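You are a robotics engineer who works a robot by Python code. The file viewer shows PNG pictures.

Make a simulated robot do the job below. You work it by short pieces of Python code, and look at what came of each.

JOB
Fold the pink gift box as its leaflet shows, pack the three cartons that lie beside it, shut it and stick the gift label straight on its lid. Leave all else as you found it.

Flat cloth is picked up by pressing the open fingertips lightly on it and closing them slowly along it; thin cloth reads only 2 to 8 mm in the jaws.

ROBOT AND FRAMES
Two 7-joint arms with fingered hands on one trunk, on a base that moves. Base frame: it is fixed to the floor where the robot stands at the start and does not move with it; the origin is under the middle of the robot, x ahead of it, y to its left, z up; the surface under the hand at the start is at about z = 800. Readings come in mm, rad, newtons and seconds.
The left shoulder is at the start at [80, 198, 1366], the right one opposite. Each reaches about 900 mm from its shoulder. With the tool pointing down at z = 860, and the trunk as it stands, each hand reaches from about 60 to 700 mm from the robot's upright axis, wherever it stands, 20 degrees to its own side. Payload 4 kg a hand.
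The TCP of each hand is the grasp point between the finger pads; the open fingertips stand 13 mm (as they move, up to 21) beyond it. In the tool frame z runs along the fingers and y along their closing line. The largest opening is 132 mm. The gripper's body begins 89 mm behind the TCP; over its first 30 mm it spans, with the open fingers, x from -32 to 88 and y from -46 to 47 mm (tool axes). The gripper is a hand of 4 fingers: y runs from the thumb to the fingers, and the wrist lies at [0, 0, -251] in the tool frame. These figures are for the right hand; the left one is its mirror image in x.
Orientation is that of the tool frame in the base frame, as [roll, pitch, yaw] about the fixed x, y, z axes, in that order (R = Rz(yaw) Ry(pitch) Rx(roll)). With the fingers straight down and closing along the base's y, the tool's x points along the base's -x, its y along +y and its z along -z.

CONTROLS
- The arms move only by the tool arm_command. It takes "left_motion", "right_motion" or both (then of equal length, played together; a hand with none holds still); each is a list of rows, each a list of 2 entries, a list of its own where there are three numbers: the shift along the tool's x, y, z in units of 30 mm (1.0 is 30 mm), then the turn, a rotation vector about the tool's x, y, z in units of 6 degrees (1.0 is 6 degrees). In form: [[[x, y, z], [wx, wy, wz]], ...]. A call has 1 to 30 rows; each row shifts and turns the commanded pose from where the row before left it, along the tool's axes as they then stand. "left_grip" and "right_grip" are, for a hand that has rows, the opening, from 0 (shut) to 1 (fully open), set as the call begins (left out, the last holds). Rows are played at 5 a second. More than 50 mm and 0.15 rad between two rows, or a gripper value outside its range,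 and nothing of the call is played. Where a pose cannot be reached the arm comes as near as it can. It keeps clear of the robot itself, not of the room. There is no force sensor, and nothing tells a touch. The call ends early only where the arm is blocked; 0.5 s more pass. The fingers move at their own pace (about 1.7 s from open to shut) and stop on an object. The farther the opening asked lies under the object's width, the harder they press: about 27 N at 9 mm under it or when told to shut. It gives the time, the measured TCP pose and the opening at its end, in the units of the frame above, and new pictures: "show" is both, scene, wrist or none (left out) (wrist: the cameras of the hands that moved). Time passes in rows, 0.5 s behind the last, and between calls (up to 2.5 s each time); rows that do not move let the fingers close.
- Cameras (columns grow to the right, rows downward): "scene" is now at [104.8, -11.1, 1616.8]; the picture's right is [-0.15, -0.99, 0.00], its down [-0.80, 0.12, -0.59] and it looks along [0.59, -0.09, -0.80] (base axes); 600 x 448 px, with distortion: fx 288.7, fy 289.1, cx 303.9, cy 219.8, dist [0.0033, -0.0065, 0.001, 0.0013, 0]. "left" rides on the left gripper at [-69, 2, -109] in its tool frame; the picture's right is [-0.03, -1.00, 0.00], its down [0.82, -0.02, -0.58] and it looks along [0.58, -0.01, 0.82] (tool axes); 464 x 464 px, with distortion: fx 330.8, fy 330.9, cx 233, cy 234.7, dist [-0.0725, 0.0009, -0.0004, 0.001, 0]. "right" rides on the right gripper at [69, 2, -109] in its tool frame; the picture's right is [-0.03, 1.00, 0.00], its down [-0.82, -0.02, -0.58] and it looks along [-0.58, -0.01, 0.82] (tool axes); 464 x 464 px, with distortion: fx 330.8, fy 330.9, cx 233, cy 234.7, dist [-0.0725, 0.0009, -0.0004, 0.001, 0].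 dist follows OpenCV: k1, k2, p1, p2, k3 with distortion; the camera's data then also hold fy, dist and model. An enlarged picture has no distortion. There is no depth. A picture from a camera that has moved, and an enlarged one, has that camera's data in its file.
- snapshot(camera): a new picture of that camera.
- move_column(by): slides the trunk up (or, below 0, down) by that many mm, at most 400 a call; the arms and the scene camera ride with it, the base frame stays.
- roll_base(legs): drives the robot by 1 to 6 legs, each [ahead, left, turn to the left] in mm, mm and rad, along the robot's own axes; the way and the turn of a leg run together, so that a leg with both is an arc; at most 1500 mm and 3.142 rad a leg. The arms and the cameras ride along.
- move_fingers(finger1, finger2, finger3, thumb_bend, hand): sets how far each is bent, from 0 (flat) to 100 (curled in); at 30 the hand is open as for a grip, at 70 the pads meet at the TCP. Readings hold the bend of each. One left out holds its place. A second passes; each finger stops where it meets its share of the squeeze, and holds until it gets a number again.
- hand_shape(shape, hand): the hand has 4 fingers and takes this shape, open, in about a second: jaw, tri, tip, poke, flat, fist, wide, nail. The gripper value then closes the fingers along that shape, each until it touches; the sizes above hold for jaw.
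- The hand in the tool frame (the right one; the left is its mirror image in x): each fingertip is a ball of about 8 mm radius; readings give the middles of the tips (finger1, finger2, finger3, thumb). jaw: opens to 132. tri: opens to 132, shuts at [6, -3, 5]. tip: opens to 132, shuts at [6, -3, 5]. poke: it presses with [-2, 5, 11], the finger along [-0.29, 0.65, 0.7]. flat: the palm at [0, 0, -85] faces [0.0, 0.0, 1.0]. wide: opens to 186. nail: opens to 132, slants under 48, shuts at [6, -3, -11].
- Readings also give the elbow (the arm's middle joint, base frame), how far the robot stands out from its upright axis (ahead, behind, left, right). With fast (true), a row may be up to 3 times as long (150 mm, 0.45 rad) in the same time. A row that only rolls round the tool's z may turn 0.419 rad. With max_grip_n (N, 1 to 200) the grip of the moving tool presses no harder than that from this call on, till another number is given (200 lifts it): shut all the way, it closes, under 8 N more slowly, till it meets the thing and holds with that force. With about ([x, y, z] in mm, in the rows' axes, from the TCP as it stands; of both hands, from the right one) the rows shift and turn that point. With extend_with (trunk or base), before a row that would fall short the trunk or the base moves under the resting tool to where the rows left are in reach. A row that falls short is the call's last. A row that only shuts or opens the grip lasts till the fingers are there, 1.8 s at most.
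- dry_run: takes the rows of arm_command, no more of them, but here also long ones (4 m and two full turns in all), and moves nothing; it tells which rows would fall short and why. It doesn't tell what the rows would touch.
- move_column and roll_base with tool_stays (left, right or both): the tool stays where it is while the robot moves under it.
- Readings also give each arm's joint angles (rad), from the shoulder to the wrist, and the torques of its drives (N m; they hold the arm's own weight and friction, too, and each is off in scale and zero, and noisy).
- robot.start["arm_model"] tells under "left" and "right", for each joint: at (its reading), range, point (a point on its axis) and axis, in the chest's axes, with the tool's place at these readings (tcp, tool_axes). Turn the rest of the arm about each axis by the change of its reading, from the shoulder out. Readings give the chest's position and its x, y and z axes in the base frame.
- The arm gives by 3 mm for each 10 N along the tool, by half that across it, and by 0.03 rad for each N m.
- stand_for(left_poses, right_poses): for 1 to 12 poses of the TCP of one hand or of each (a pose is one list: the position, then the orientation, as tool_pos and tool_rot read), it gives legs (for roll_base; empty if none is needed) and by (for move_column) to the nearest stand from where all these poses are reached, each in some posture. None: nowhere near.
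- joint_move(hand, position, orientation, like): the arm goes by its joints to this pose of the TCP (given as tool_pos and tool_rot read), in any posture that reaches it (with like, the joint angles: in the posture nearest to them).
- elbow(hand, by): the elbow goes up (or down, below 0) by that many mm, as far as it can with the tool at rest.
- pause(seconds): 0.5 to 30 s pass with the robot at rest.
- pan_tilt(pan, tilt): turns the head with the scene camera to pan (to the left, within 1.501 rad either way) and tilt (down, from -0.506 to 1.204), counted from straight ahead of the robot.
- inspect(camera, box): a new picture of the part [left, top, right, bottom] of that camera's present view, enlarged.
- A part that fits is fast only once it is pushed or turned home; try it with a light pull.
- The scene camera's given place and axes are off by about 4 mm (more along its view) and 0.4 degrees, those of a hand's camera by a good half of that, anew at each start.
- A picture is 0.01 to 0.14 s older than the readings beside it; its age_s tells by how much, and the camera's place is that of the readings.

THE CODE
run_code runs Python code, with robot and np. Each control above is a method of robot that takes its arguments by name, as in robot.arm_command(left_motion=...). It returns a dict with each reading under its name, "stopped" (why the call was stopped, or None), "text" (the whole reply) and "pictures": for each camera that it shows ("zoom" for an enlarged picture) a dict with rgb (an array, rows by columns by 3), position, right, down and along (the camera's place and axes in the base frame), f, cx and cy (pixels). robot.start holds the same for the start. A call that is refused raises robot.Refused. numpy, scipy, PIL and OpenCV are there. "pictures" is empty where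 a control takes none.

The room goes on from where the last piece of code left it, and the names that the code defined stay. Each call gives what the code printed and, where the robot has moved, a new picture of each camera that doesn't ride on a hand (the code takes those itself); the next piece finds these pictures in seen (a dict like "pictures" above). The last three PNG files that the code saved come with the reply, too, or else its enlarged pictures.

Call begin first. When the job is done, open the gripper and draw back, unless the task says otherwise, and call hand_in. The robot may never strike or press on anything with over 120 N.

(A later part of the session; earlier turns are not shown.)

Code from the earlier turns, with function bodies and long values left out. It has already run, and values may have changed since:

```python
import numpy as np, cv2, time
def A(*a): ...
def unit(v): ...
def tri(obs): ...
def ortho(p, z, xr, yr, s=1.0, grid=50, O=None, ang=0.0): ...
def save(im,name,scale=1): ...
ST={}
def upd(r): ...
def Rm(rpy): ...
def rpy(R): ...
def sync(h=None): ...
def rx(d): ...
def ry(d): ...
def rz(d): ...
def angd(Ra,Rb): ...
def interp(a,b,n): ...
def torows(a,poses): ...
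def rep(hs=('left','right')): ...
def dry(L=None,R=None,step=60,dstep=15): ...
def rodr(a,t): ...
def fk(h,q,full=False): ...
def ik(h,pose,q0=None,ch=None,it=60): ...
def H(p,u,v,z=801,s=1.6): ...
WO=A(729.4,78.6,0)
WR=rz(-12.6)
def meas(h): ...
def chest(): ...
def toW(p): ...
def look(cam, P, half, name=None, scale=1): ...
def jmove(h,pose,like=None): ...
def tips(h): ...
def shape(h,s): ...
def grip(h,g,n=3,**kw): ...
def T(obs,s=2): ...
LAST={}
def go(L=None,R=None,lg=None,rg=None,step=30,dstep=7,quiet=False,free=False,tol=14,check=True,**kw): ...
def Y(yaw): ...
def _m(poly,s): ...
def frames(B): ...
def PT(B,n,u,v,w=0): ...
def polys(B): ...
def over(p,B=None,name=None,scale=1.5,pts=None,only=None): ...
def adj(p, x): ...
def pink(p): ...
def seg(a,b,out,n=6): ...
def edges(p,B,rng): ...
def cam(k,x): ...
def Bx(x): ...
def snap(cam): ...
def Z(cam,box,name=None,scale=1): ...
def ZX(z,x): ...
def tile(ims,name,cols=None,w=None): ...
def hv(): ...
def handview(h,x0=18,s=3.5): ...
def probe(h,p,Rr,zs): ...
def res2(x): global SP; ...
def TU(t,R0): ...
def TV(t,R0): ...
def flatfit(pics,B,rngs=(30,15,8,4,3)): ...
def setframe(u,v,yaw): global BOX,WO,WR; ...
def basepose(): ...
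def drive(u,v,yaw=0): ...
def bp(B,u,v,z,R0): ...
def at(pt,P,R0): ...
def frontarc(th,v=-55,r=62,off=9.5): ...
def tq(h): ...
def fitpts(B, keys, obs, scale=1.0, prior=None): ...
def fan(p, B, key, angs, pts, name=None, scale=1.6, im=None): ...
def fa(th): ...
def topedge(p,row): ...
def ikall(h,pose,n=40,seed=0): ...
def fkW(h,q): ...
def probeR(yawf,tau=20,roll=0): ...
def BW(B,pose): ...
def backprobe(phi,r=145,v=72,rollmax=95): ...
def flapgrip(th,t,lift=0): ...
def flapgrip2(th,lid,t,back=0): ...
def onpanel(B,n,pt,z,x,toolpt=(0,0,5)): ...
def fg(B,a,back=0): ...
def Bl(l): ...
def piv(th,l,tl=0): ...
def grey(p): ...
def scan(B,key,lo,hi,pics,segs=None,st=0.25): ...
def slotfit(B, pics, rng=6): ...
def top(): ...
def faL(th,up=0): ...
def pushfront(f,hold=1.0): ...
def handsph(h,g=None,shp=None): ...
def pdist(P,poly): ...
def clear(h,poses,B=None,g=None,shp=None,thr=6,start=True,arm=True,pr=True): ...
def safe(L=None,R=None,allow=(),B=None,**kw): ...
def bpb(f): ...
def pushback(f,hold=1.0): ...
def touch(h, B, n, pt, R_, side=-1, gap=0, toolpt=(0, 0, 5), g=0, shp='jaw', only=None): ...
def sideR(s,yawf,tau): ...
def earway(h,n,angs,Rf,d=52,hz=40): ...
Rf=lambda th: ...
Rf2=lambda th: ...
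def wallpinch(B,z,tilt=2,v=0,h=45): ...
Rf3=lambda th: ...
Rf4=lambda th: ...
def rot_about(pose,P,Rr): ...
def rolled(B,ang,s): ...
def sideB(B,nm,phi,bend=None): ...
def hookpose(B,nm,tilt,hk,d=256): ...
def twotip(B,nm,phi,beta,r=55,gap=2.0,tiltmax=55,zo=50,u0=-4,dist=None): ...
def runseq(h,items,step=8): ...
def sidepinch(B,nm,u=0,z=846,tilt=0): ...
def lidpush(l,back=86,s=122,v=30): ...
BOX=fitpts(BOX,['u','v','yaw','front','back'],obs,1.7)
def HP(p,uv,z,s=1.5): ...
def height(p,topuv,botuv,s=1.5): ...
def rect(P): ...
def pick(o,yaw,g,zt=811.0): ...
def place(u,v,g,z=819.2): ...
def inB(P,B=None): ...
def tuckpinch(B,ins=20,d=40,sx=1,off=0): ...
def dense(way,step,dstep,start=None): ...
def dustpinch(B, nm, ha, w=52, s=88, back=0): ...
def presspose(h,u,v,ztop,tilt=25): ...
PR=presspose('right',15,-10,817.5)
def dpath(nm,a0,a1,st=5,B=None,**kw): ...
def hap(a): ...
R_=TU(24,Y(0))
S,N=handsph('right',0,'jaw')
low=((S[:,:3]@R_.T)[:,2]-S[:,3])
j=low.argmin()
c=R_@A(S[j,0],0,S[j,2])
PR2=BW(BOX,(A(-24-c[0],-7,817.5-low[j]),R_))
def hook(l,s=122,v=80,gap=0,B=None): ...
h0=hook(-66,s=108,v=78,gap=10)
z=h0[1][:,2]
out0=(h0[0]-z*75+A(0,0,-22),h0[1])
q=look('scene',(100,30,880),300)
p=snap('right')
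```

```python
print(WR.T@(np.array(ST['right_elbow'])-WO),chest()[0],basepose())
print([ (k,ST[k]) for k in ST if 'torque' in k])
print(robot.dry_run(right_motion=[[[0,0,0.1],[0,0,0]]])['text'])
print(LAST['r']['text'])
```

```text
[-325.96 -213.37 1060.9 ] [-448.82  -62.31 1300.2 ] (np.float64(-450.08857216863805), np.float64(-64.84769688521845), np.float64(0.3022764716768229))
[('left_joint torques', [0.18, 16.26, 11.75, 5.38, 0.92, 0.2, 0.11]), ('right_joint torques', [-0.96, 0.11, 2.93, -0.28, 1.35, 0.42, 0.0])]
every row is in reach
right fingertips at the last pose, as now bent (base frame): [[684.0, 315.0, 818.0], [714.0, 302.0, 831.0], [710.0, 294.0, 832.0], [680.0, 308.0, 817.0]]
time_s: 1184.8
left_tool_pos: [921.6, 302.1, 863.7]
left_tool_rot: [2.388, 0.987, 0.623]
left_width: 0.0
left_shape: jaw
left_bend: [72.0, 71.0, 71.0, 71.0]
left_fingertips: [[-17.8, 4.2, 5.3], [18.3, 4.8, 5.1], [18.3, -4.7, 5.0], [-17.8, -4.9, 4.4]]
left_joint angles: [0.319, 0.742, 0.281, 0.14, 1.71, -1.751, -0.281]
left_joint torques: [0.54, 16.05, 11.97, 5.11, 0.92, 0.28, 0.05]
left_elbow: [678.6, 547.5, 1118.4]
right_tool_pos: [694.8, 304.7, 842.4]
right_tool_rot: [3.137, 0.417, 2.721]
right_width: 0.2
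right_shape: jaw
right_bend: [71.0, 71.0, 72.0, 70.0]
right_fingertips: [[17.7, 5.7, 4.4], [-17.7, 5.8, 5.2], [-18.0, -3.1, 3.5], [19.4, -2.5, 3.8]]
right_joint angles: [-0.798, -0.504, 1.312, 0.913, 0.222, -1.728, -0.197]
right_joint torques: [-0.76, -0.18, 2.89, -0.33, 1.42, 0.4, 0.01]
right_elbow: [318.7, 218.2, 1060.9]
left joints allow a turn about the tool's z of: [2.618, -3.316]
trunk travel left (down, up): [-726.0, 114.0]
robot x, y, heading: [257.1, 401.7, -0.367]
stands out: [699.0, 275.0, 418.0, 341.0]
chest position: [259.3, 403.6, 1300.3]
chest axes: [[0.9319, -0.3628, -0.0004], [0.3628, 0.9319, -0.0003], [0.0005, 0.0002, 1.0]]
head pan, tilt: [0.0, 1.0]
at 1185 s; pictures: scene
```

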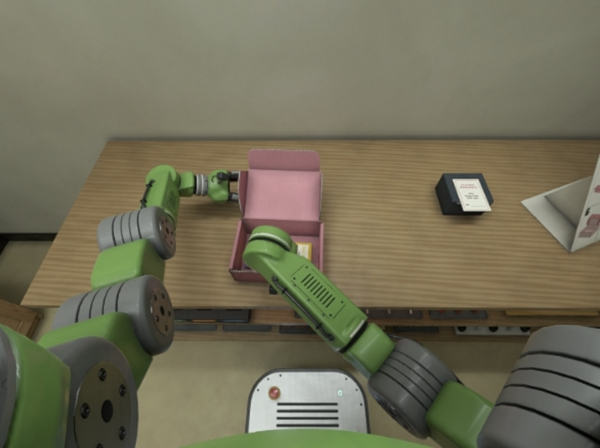

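```python
for dz in(0,5,10,18):
    go(R=(PR2[0]+A(0,0,dz),PR2[1]),quiet=True); print(dz,meas('right')[0],ST['right_joint torques'],ST['right_fingertips'])
p=snap('right'); 
cr=[BW(BOX,(A(u,v,817.5),np.eye(3)))[0] for u,v in[(50.3,11),(50,-22.7),(-44,-21.8),(-44,12.9)]]
over(p,BOX,'a.png',1.5,only=['front','back','floor'],pts=cr)
```

```text
0 [ -8.08   3.51 843.1 ] [-0.48, 3.7, 8.18, 3.51, 0.3, 0.04, 0.0] [[18.3, 6.3, 5.0], [-17.7, 5.8, 5.2], [-18.0, -3.1, 3.5], [19.4, -2.5, 3.8]]
5 [ -7.34   3.26 842.5 ] [-0.51, 7.68, 12.77, 6.72, -0.25, 0.08, -0.01] [[18.3, 6.3, 5.0], [-17.7, 5.8, 5.2], [-18.0, -3.1, 3.5], [19.4, -2.5, 3.8]]
10 [ -7.35   4.12 847.4 ] [-0.09, 8.29, 12.3, 6.28, -0.16, 0.1, 0.0] [[18.3, 6.3, 5.0], [-17.7, 5.8, 5.2], [-18.0, -3.1, 3.5], [19.4, -2.5, 3.8]]
18 [ -7.51   4.27 858.4 ] [0.15, 8.82, 12.46, 6.36, -0.15, 0.07, -0.07] [[18.3, 6.3, 5.0], [-17.7, 5.8, 5.2], [-18.0, -3.1, 3.5], [19.4, -2.5, 3.8]]
at 1187 s; pictures: scene, a.png
```

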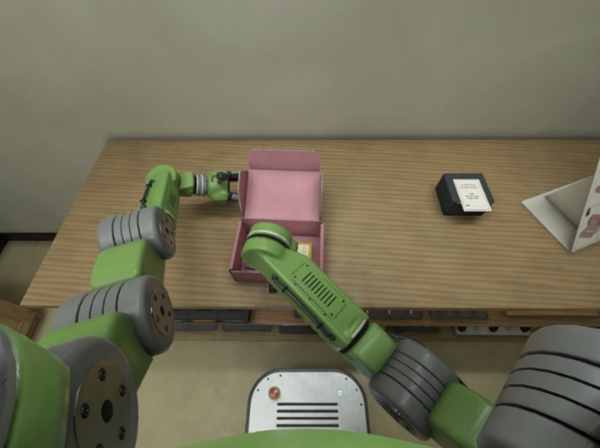

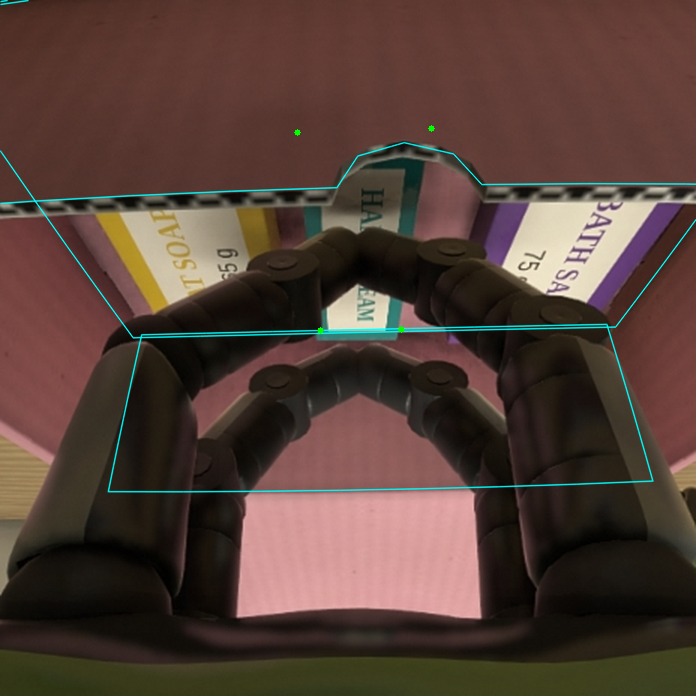

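```python
go(R=(PR2[0]+A(0,0,6),PR2[1]),step=6,quiet=True); go(R=(PR2[0]-A(0,0,2),PR2[1]),step=3)
go(L=[hook(l,s=108,v=78) for l in np.arange(-66,-19,4)],step=12)
q=look('scene',(60,30,900),300); over(q,dict(BOX,lid=-22),'a.png',1.6,only=['front','back','side','lid','dust','tuck'])
```

```text
right pos [ -7.02   5.21 842.6 ] err [0.15 2.   7.21] ang 0.3 w 0.2 q [-0.8, -0.51, 1.31, 0.92, 0.22, -1.73, -0.19]
  left pos [165.89  87.22 960.1 ] err [ 1.75  1.87 -0.91] ang 0.3 w 0.0 q [0.35, 0.21, 0.78, 0.66, 1.86, -2.07, -0.55]
at 1192 s; pictures: scene, a.png
```

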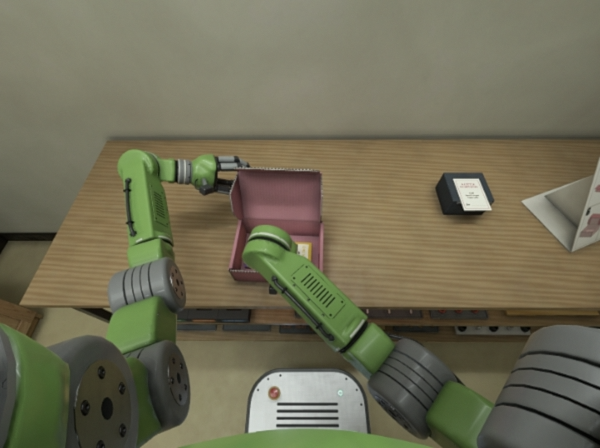

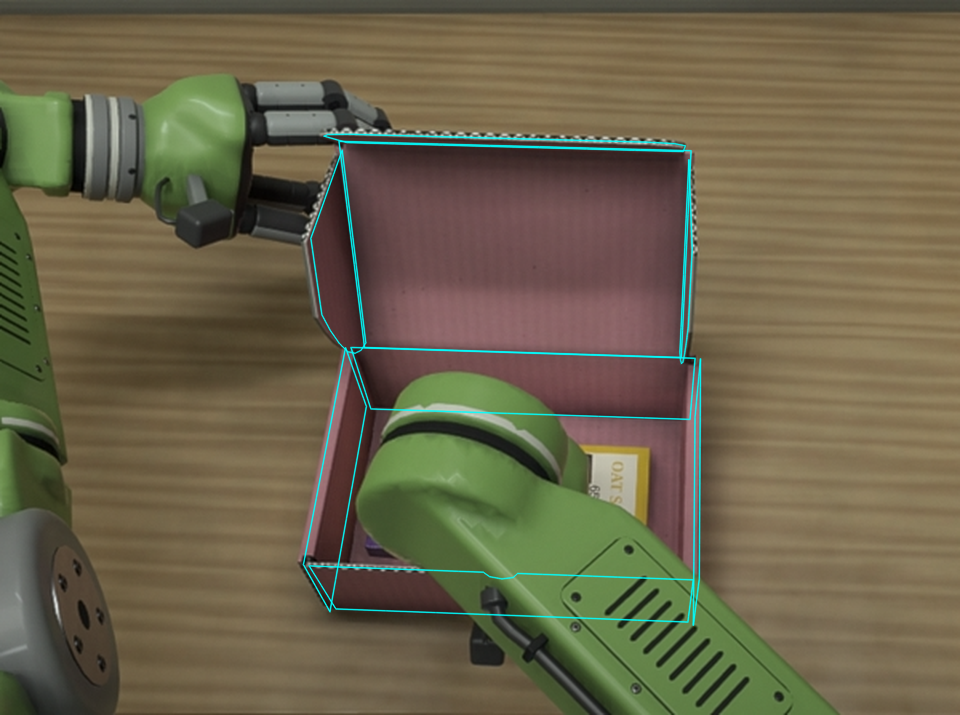

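```python
go(L=[hook(l,s=108,v=78) for l in np.arange(-18,15,4)],step=12)
q=look('scene',(40,10,930),230); over(q,dict(BOX,lid=14),'a.png',1.6,only=['front','back','side','lid','dust','tuck'])
p=snap('left'); over(p,dict(BOX,lid=14),'b.png',1.5,only=['lid','tuck','dust','rim','back'])
p2=snap('right'); over(p2,dict(BOX,lid=14),'c.png',1.5,only=['lid','tuck','dust','rim','back'])
```

```text
left pos [ 92.68  91.06 991.7 ] err [ 0.81  2.63 -0.15] ang 0.4 w 0.0 q [0.41, -0.1, 0.94, 0.98, 2.02, -2.27, -0.91]
at 1194 s; pictures: scene, a.png, b.png, c.png
```

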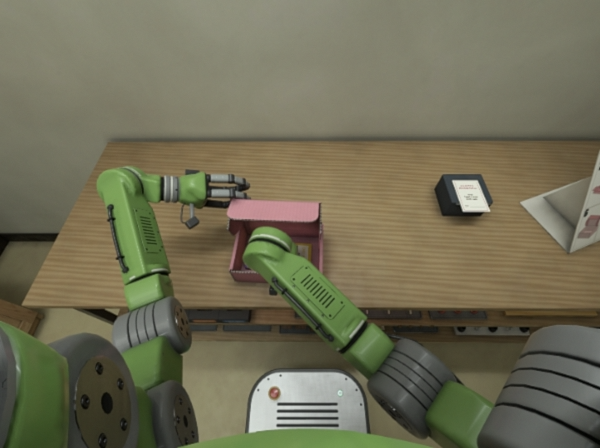

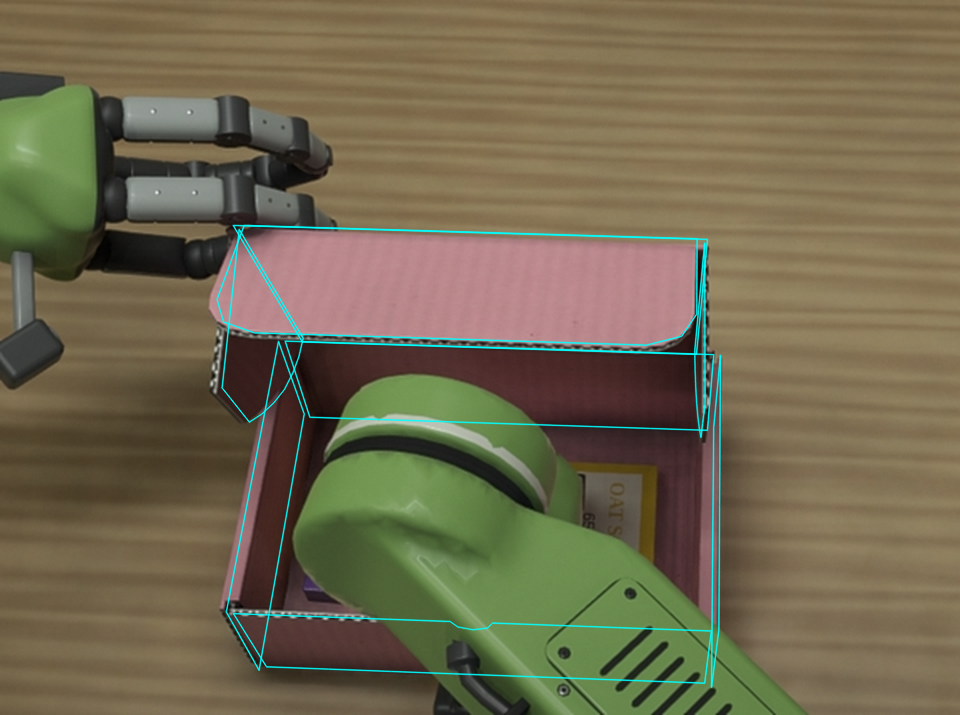

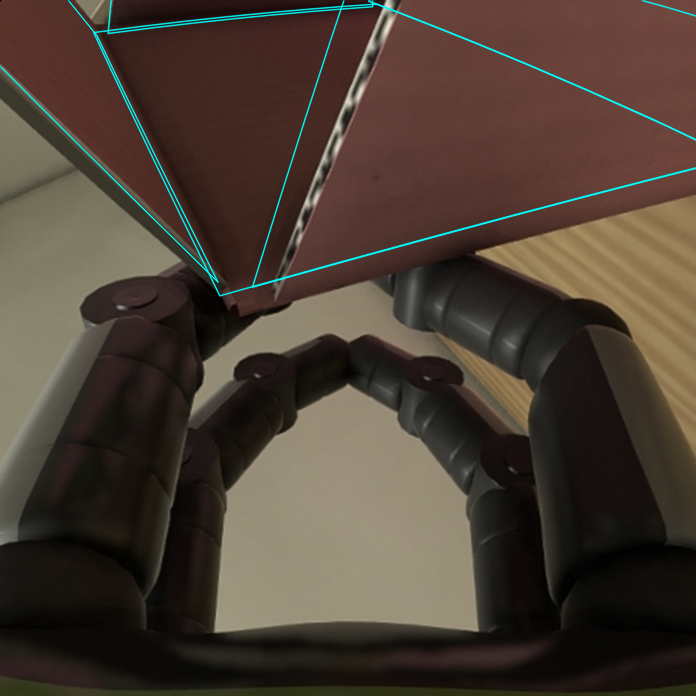

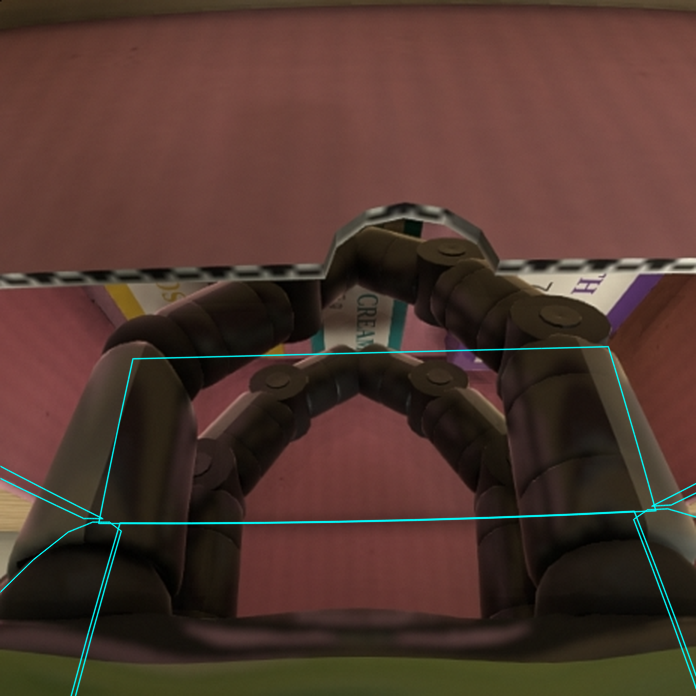

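```python
go(L=[hook(l,s=108,v=78) for l in np.arange(10,-27,-6)],step=14,quiet=True)
q=look('scene',(40,10,930),230)
a=scan(dict(BOX,tuck=62),'lid',-30,15,[q]); BOX['lid']=a
hb=hook(-26,s=108,v=78); safe(L=(hb[0]-hb[1][:,2]*70,hb[1]),quiet=True)
go(R=(PR2[0]+A(0,0,20),PR2[1]),step=8,quiet=True)
safe(R=[(PR2[0]+A(-15,-10,80),PR2[1]),(A(0,-200,940),TU(15,Y(0)))],step=20)
q=look('scene',(40,10,930),230); over(q,BOX,'a.png',2,only=['front','back','side','lid','dust','tuck'])
p=snap('left'); over(p,BOX,'b.png',1.5,only=['lid','tuck','dust','rim','back'])
```

```text
lid 1.2 score 0.74 median 0.12
Traceback (most recent call last):
  File "code173", line 6, in <module>
    safe(R=[(PR2[0]+A(-15,-10,80),PR2[1]),(A(0,-200,940),TU(15,Y(0)))],step=20)
    ~~~~^^^^^^^^^^^^^^^^^^^^^^^^^^^^^^^^^^^^^^^^^^^^^^^^^^^^^^^^^^^^^^^^^^^^^^^
RuntimeError: would touch: right {'dustR': (-4.2, 'tip1', '18/27')}
at 1199 s; pictures: scene, 1535_zoom.png
```

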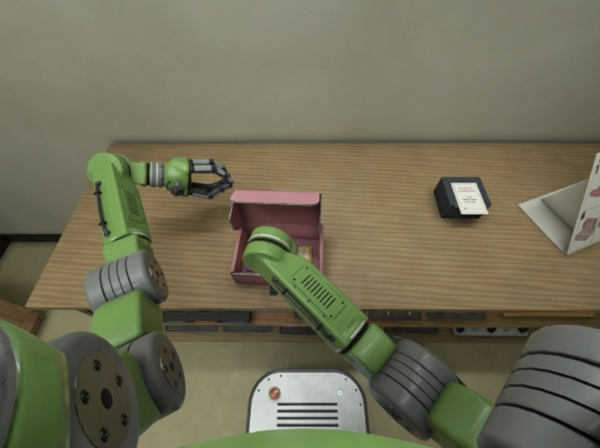

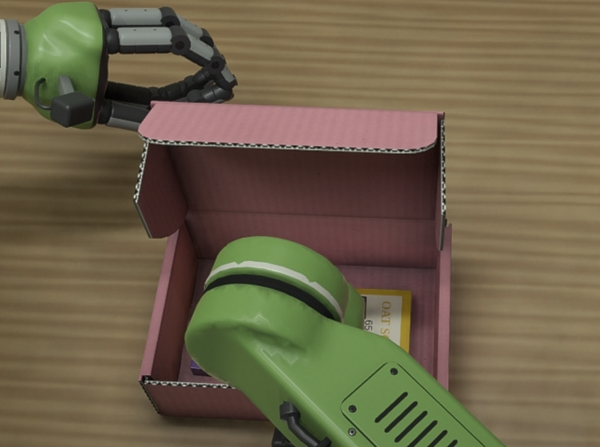

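```python
safe(R=(PR2[0]+A(-20,-10,75),PR2[1]),step=15)
safe(R=(PR2[0]+A(-28,-190,85),PR2[1]),step=20)
q=look('scene',(40,10,930),230); over(q,BOX,'a.png',2,only=['front','back','side','lid','dust','tuck'])
p=snap('left'); over(p,BOX,'b.png',1.5,only=['lid','tuck','dust','rim','back'])
```

```text
right pos [-28.06  -7.73 913.7 ] err [-0.89 -0.94  1.31] ang 0.3 w 0.2 q [-0.83, -0.66, 1.5, 1.0, 0.29, -1.9, -0.13]
  right pos [ -34.84 -186.65  923.  ] err [0.33 0.13 0.61] ang 0.4 w 0.2 q [-0.32, -1.03, 1.38, 1.62, 0.48, -1.93, -0.61]
at 1203 s; pictures: scene, a.png, b.png
```

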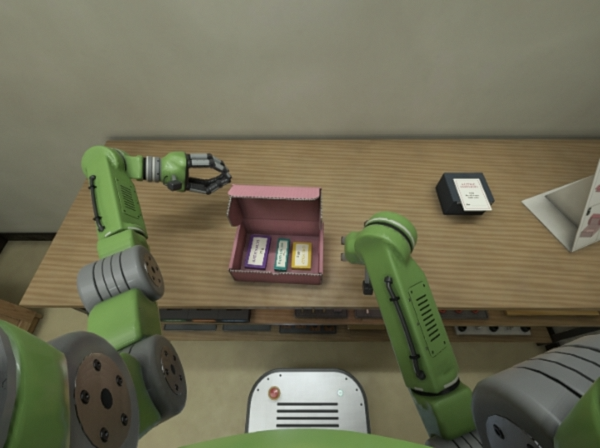

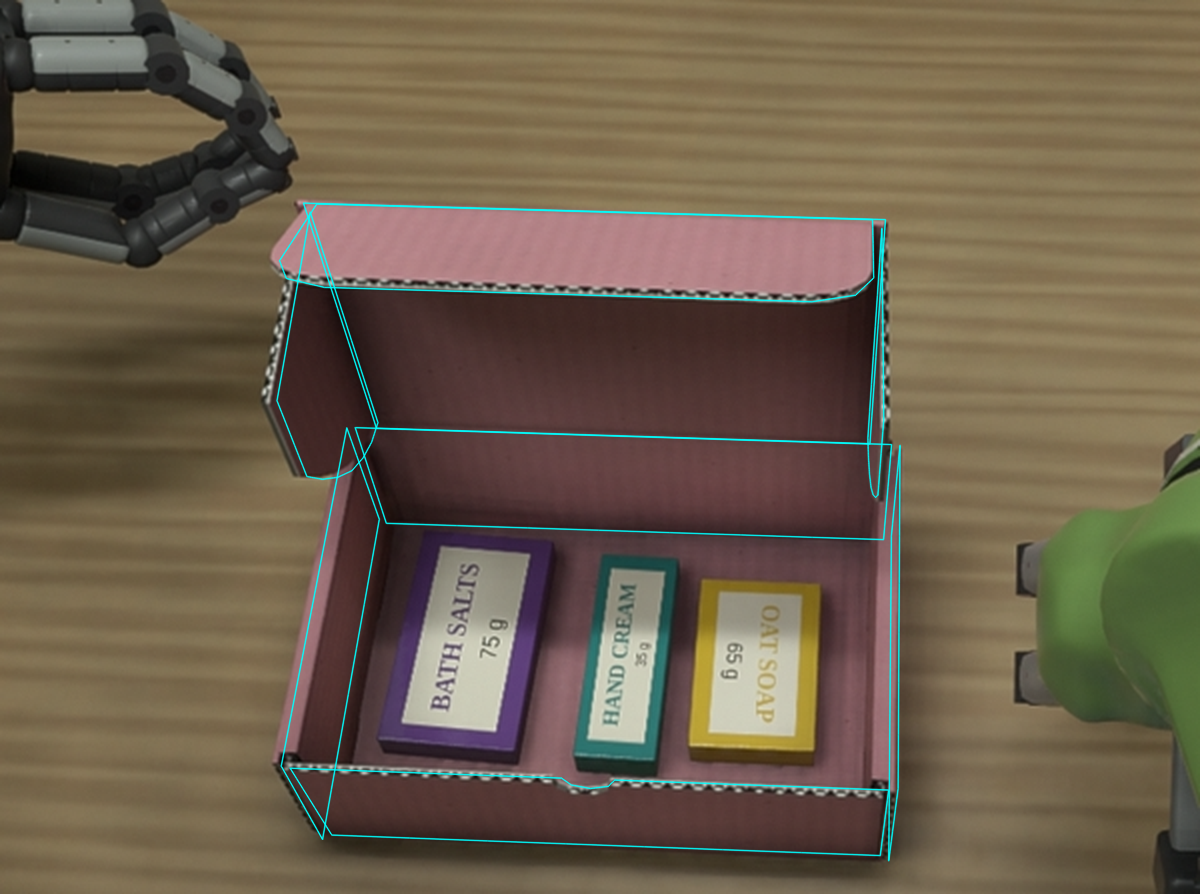

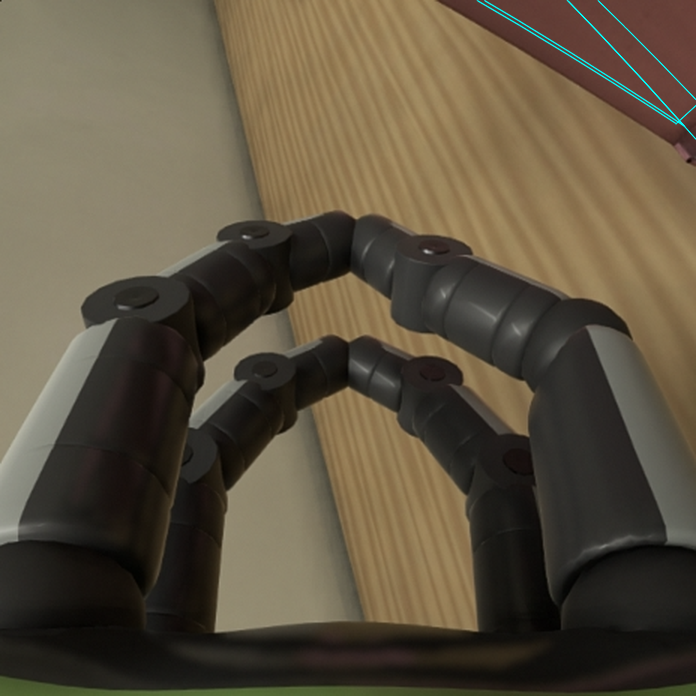

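```python
go(R=(A(20,-290,950),TU(10,Y(0))),quiet=True)
drive(-490,5); rep()
q=look('scene',(20,10,920),190); over(q,BOX,'a.png',2,only=['front','back','side','lid','dust','tuck','rim']); over(q,None,'b.png',2)
```

```text
stopped None
base [-485.     9.3   -0.1]
  left pos [114.06 218.03 980.9 ] err [0. 0. 0.] ang 0.0 w 0.0 q [0.47, 0.25, 0.94, 0.43, 1.94, -2.22, -0.47]
  right pos [ -20.81 -218.74  950.2 ] err [0. 0. 0.] ang 0.0 w 0.2 q [0.09, -0.62, 1.53, 1.15, 0.93, -2.4, -0.74]
at 1207 s; pictures: scene, a.png, b.png
```

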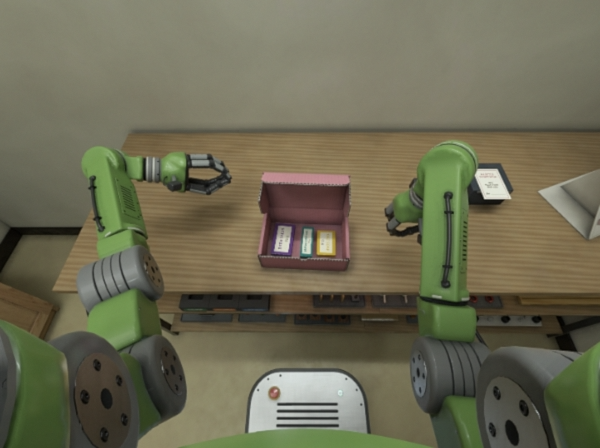

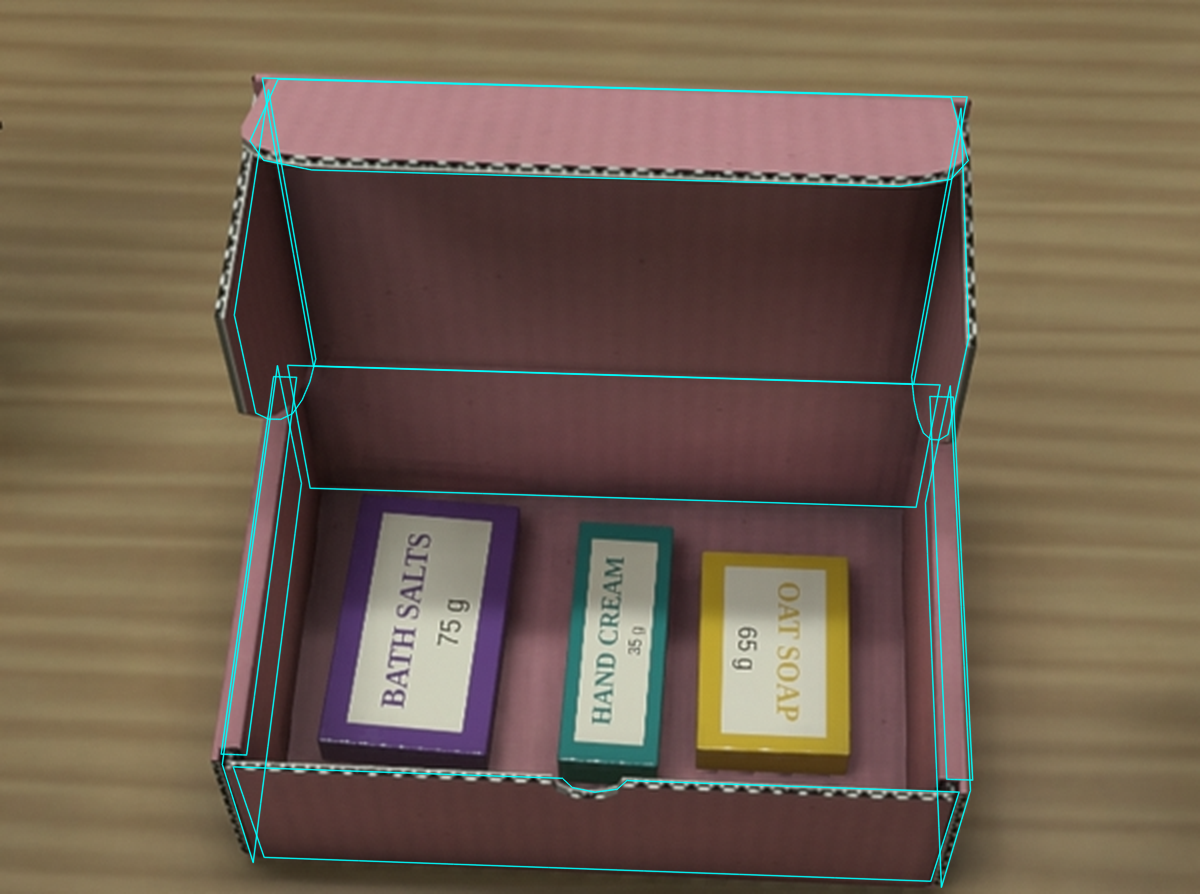

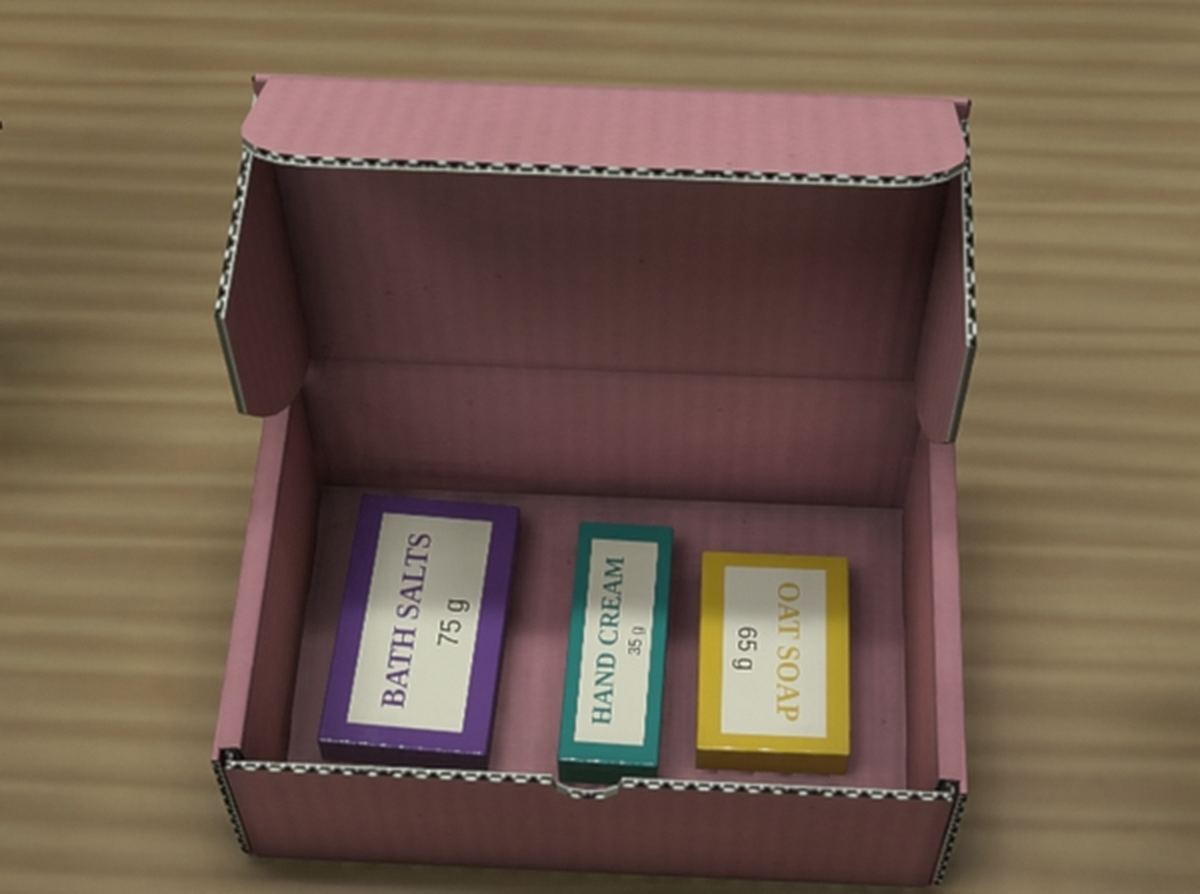

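```python
obs=[(q,'front',(-151,112.5,-1.2),(225,763)),(q,'front',(-151,-112.5,-1.2),(953,796)),(q,'lid',(296,104.5,-1.2),(253,75)),(q,'lid',(296,-104.5,-1.2),(970,100)),
(q,'dustL',(266,169.5),(226,316)),(q,'dustR',(266,-169.5),(968,346)),(q,'dustL',(216,169.5),(246,414)),(q,'dustR',(216,-169.5),(950,442)),(q,'tuck',(366,0),(605,178)),(q,'back',(75,107),(320,485)),(q,'back',(75,-107),(902,508))]
B3=fitpts(BOX,['u','v','yaw','lid','dustL','dustR','tuck','front'],obs,2.0)
for nm,uv in(('L in front',(244,748)),('L in rear',(288,412)),('L out front',(217,748)),('R in front',(938,780)),('R in rear',(930,445)),('R out front',(966,780))): print(nm,inB(HP(q,uv,879,2),B3))
over(q,B3,'a.png',2,only=['front','back','side','lid','dust','tuck','rim'])
```

```text
{'u': 2.8, 'v': 11.0, 'yaw': -3.0, 'lid': 1.9, 'dustL': 84.1, 'dustR': 86.8, 'tuck': 60.5, 'front': 88.7} res [ 0.9  0.3 -0.3 -0.2  2.1  0.7 -0.6  0.5 -0.5  0.3  0.7 -0.3  0.6 -0.6 -0.8 -0.6 -2.2 -0.   1.8  0.3 -1.2  0.4]
L in front [-72.18 107.47 879.  ]
L in rear [ 54.35 109.02 879.  ]
L out front [-72.59 115.88 879.  ]
R in front [ -72.75 -108.    879.  ]
R in rear [  51.12 -108.77  879.  ]
R out front [ -72.34 -116.62  879.  ]
at 1207 s; pictures: a.png
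```

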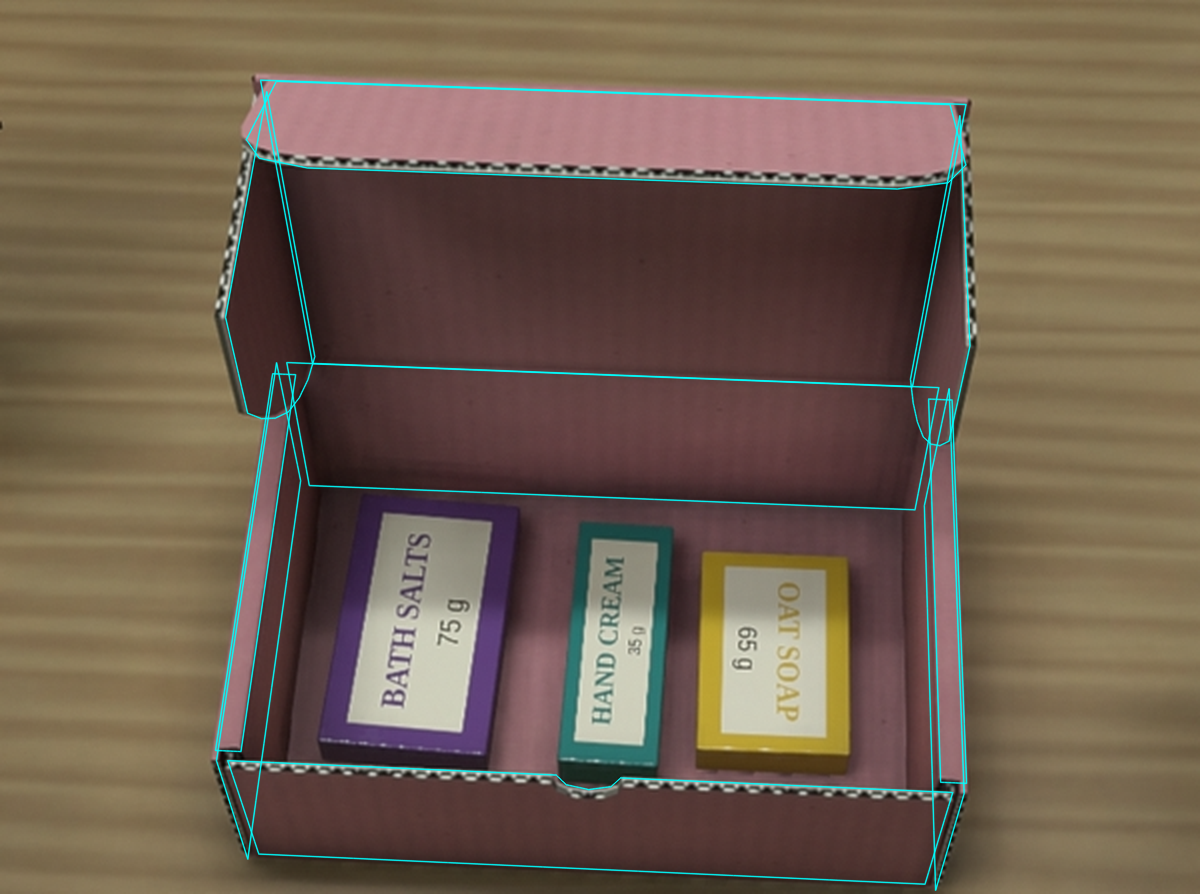

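```python
BOX.update({k:B3[k] for k in('u','v','yaw','lid','dustL','dustR','tuck','front')})
def hook(l,s=118,v=20,gap=0,B=None):
    B2=dict(B or BOX,lid=l); Rr,t=frames(B2)['lid']; z=rz(B2['yaw'])@unit((-0.15,-0.85,-0.5))
    R_=ZX(z,-Rr[:,2])
    return touch('left',B2,'lid',(151+s,v),R_,side=-1,gap=gap)
h0=hook(2,gap=12)
safe(L=[(h0[0]+A(10,130,10),h0[1]),h0],step=20)
for l in(2,30,55): clear('left',[hook(l)],[dict(BOX,lid=l)],g=0,thr=8)
go(L=[hook(l) for l in np.arange(2,31,4)],step=10)
q=look('scene',(20,10,920),190); over(q,dict(BOX,lid=30),'a.png',2,only=['front','back','side','lid','tuck'])
```

```text
left pos [120.07  29.72 998.  ] err [-0.37  0.64  0.14] ang 0.3 w 0.0 q [0.06, 0.63, 0.65, 0.35, 1.91, -2.34, -0.72]
clear left {'lid': (0.0, 'tip3', '1/1'), 'tuck': (1.8, 'mid0', '1/1')}
clear left {'lid': (0.0, 'tip3', '1/1'), 'tuck': (4.8, 'tip0', '1/1')}
clear left {'lid': (-0.0, 'tip3', '1/1'), 'tuck': (6.6, 'tip0', '1/1')}
  left pos [ 49.15  34.01 996.8 ] err [0.12 1.16 0.87] ang 0.2 w 0.0 q [0.08, 0.19, 0.96, 0.6, 2.07, -2.5, -0.94]
at 1213 s; pictures: scene, a.png
```

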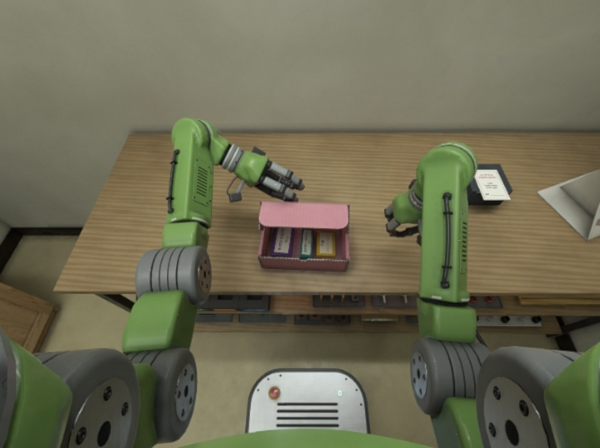

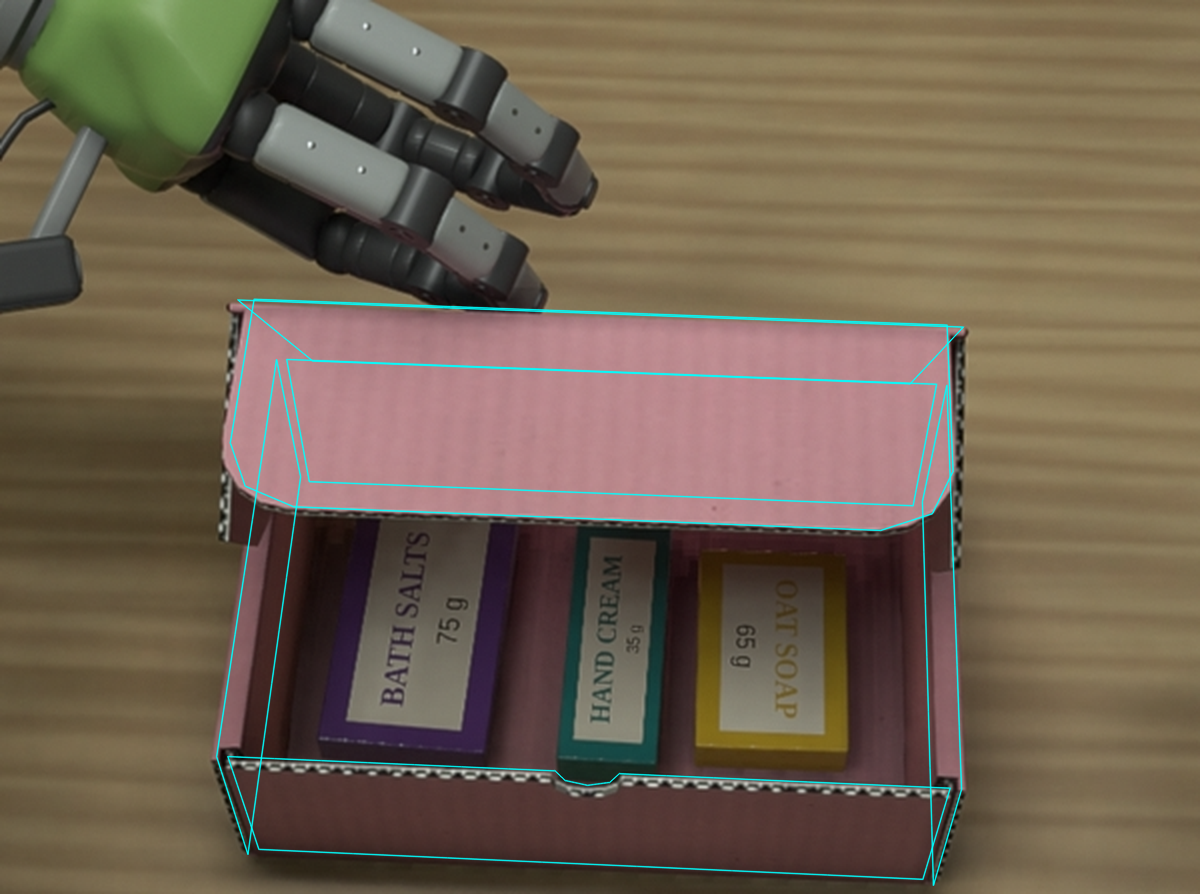

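```python
go(L=[hook(l) for l in np.arange(32,45,3)],step=6)
q=look('scene',(0,10,900),170); over(q,dict(BOX,lid=44),'a.png',2,only=['front'])
p=snap('left'); over(p,None,'b.png',1.5)
```

```text
left pos [ 19.43  35.61 984.6 ] err [-2.01  1.31  0.52] ang 0.3 w 0.0 q [0.09, 0.06, 0.99, 0.74, 2.11, -2.54, -1.14]
at 1216 s; pictures: scene, a.png, b.png
```

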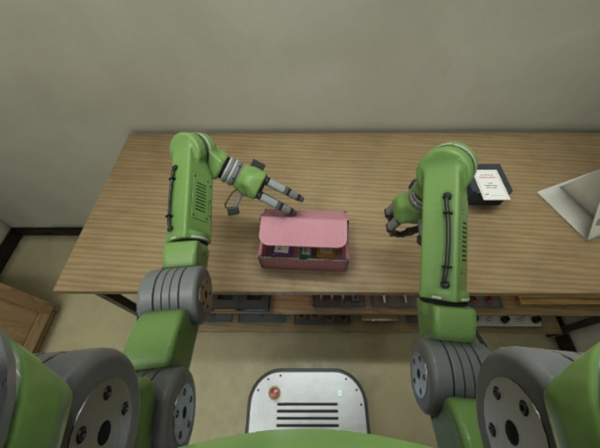

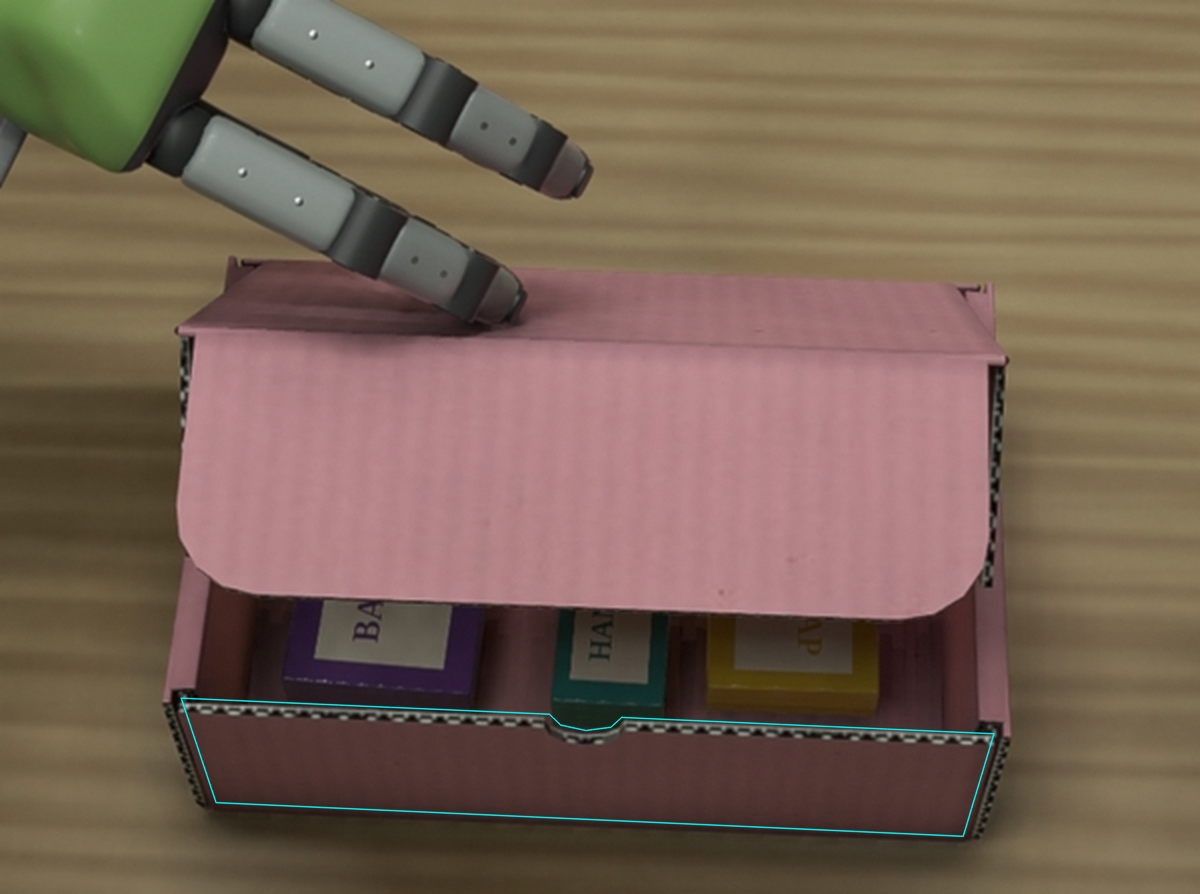

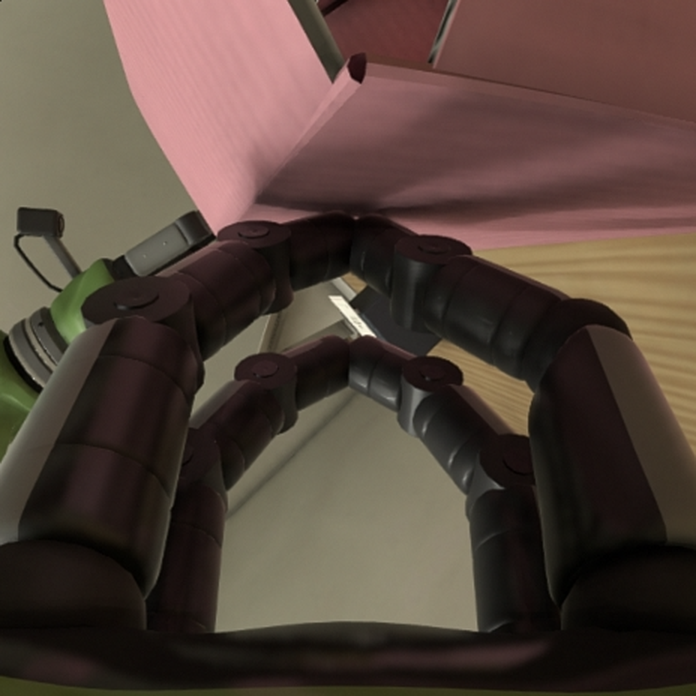

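```python
safe(R=[(A(0,-220,950),TU(10,Y(45))),(A(0,-170,940),TV(15,Y(87)))],B=dict(BOX,lid=44),rg=0.9,quiet=True)
p=snap('right'); over(p,None,'a.png',1.5)
go(L=[hook(l) for l in np.arange(47,57,3)],step=6)
q=look('scene',(0,10,900),170); over(q,dict(BOX,lid=56),'b.png',1.6,only=['front'])
p2=snap('right'); over(p2,dict(BOX,lid=56),'c.png',1.5,only=['lid','tuck','dustR','front','back'])
```

```text
left pos [ -0.39  36.89 969.7 ] err [-1.22  1.49  0.86] ang 0.4 w 0.0 q [0.09, -0.02, 0.95, 0.86, 2.1, -2.54, -1.37]
at 1221 s; pictures: scene, a.png, b.png, c.png
```

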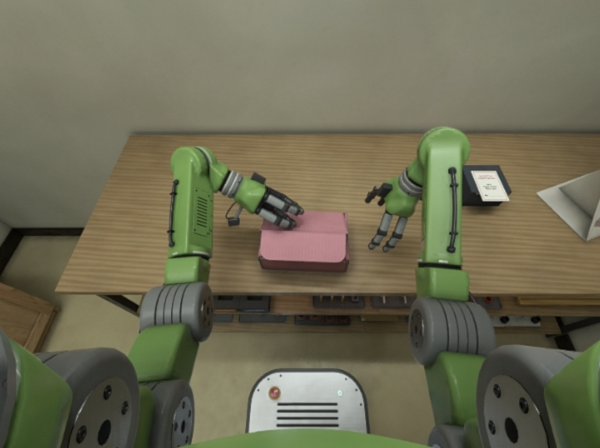

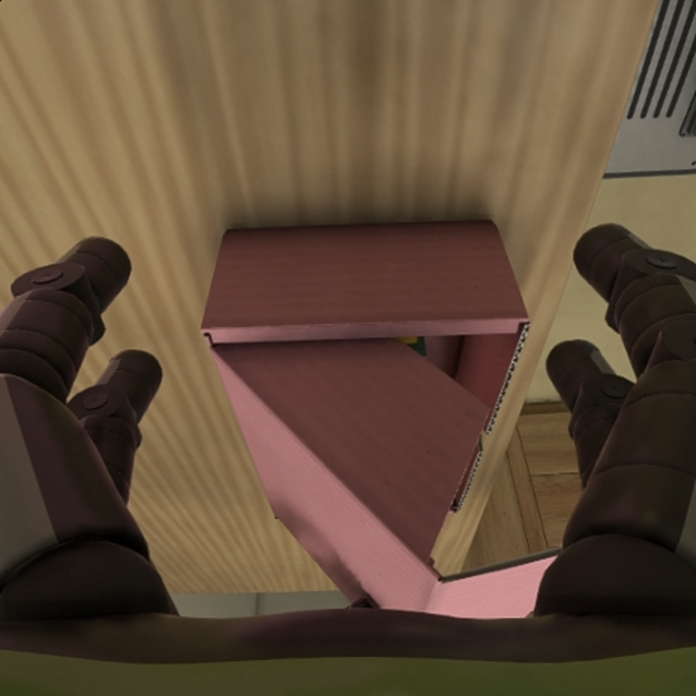

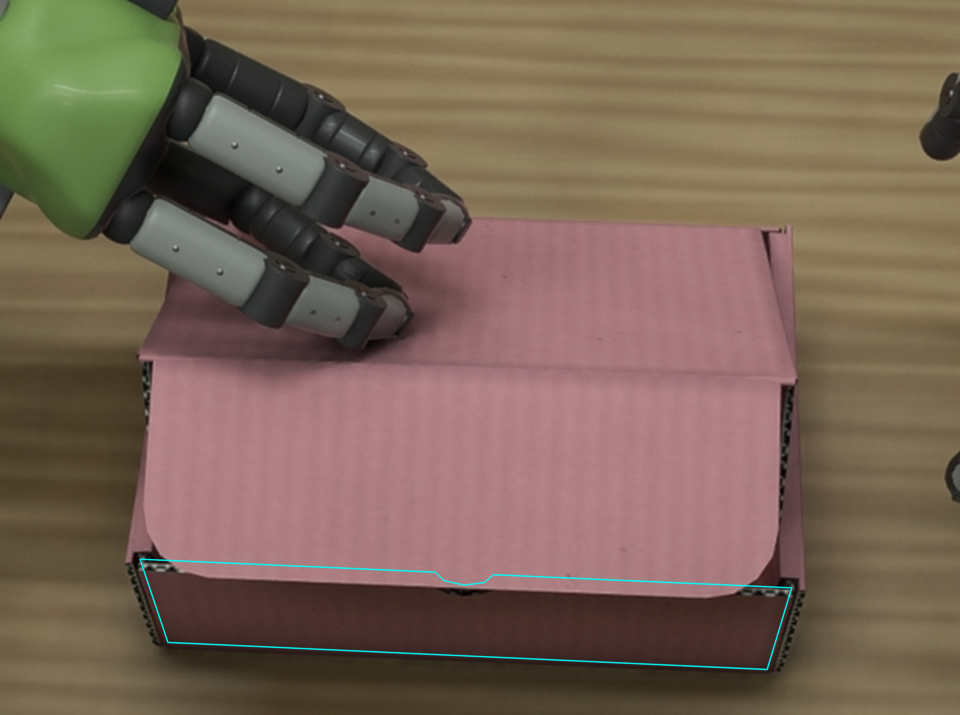

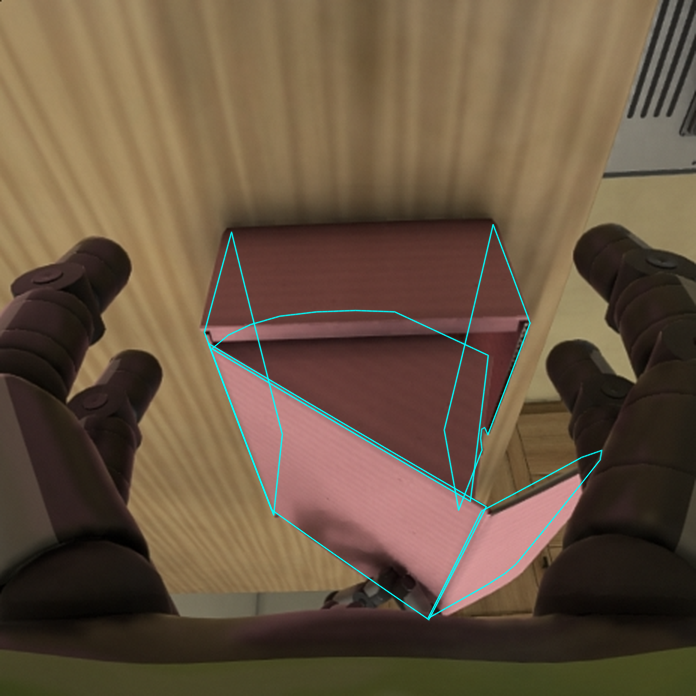

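```python
go(L=[hook(l) for l in np.arange(52,19,-4)],step=10,quiet=True)
p=snap('right'); q=look('scene',(0,10,920),190)
a=scan(BOX,'lid',15,56,[q]); BOX['lid']=a
over(q,BOX,'a.png',1.6,only=['front','lid','tuck']); over(p,BOX,'b.png',1.5,only=['lid','tuck','dustR','front','back'])
STOP=BW(BOX,(A(106,0,856),Y(0)))
print(STOP[0]); print(ik('left',STOP,[0,0,1,0.6,0.6,-2,2.0])); clear('left',[STOP],[BOX],g=1,thr=25,arm=False)
```

```text
lid 55.5 score 0.81 median 0.22
[108.61   5.41 856.  ]
(array([-0.37,  0.48,  0.77,  0.31,  0.61, -1.9 ,  2.5 ]), 2.0308420013975317e-05)
clear left {'back': (0.4, 'mid2', '1/1'), 'lid': (0.9, 'mid1', '1/1')}
at 1223 s; pictures: scene, a.png, b.png
```

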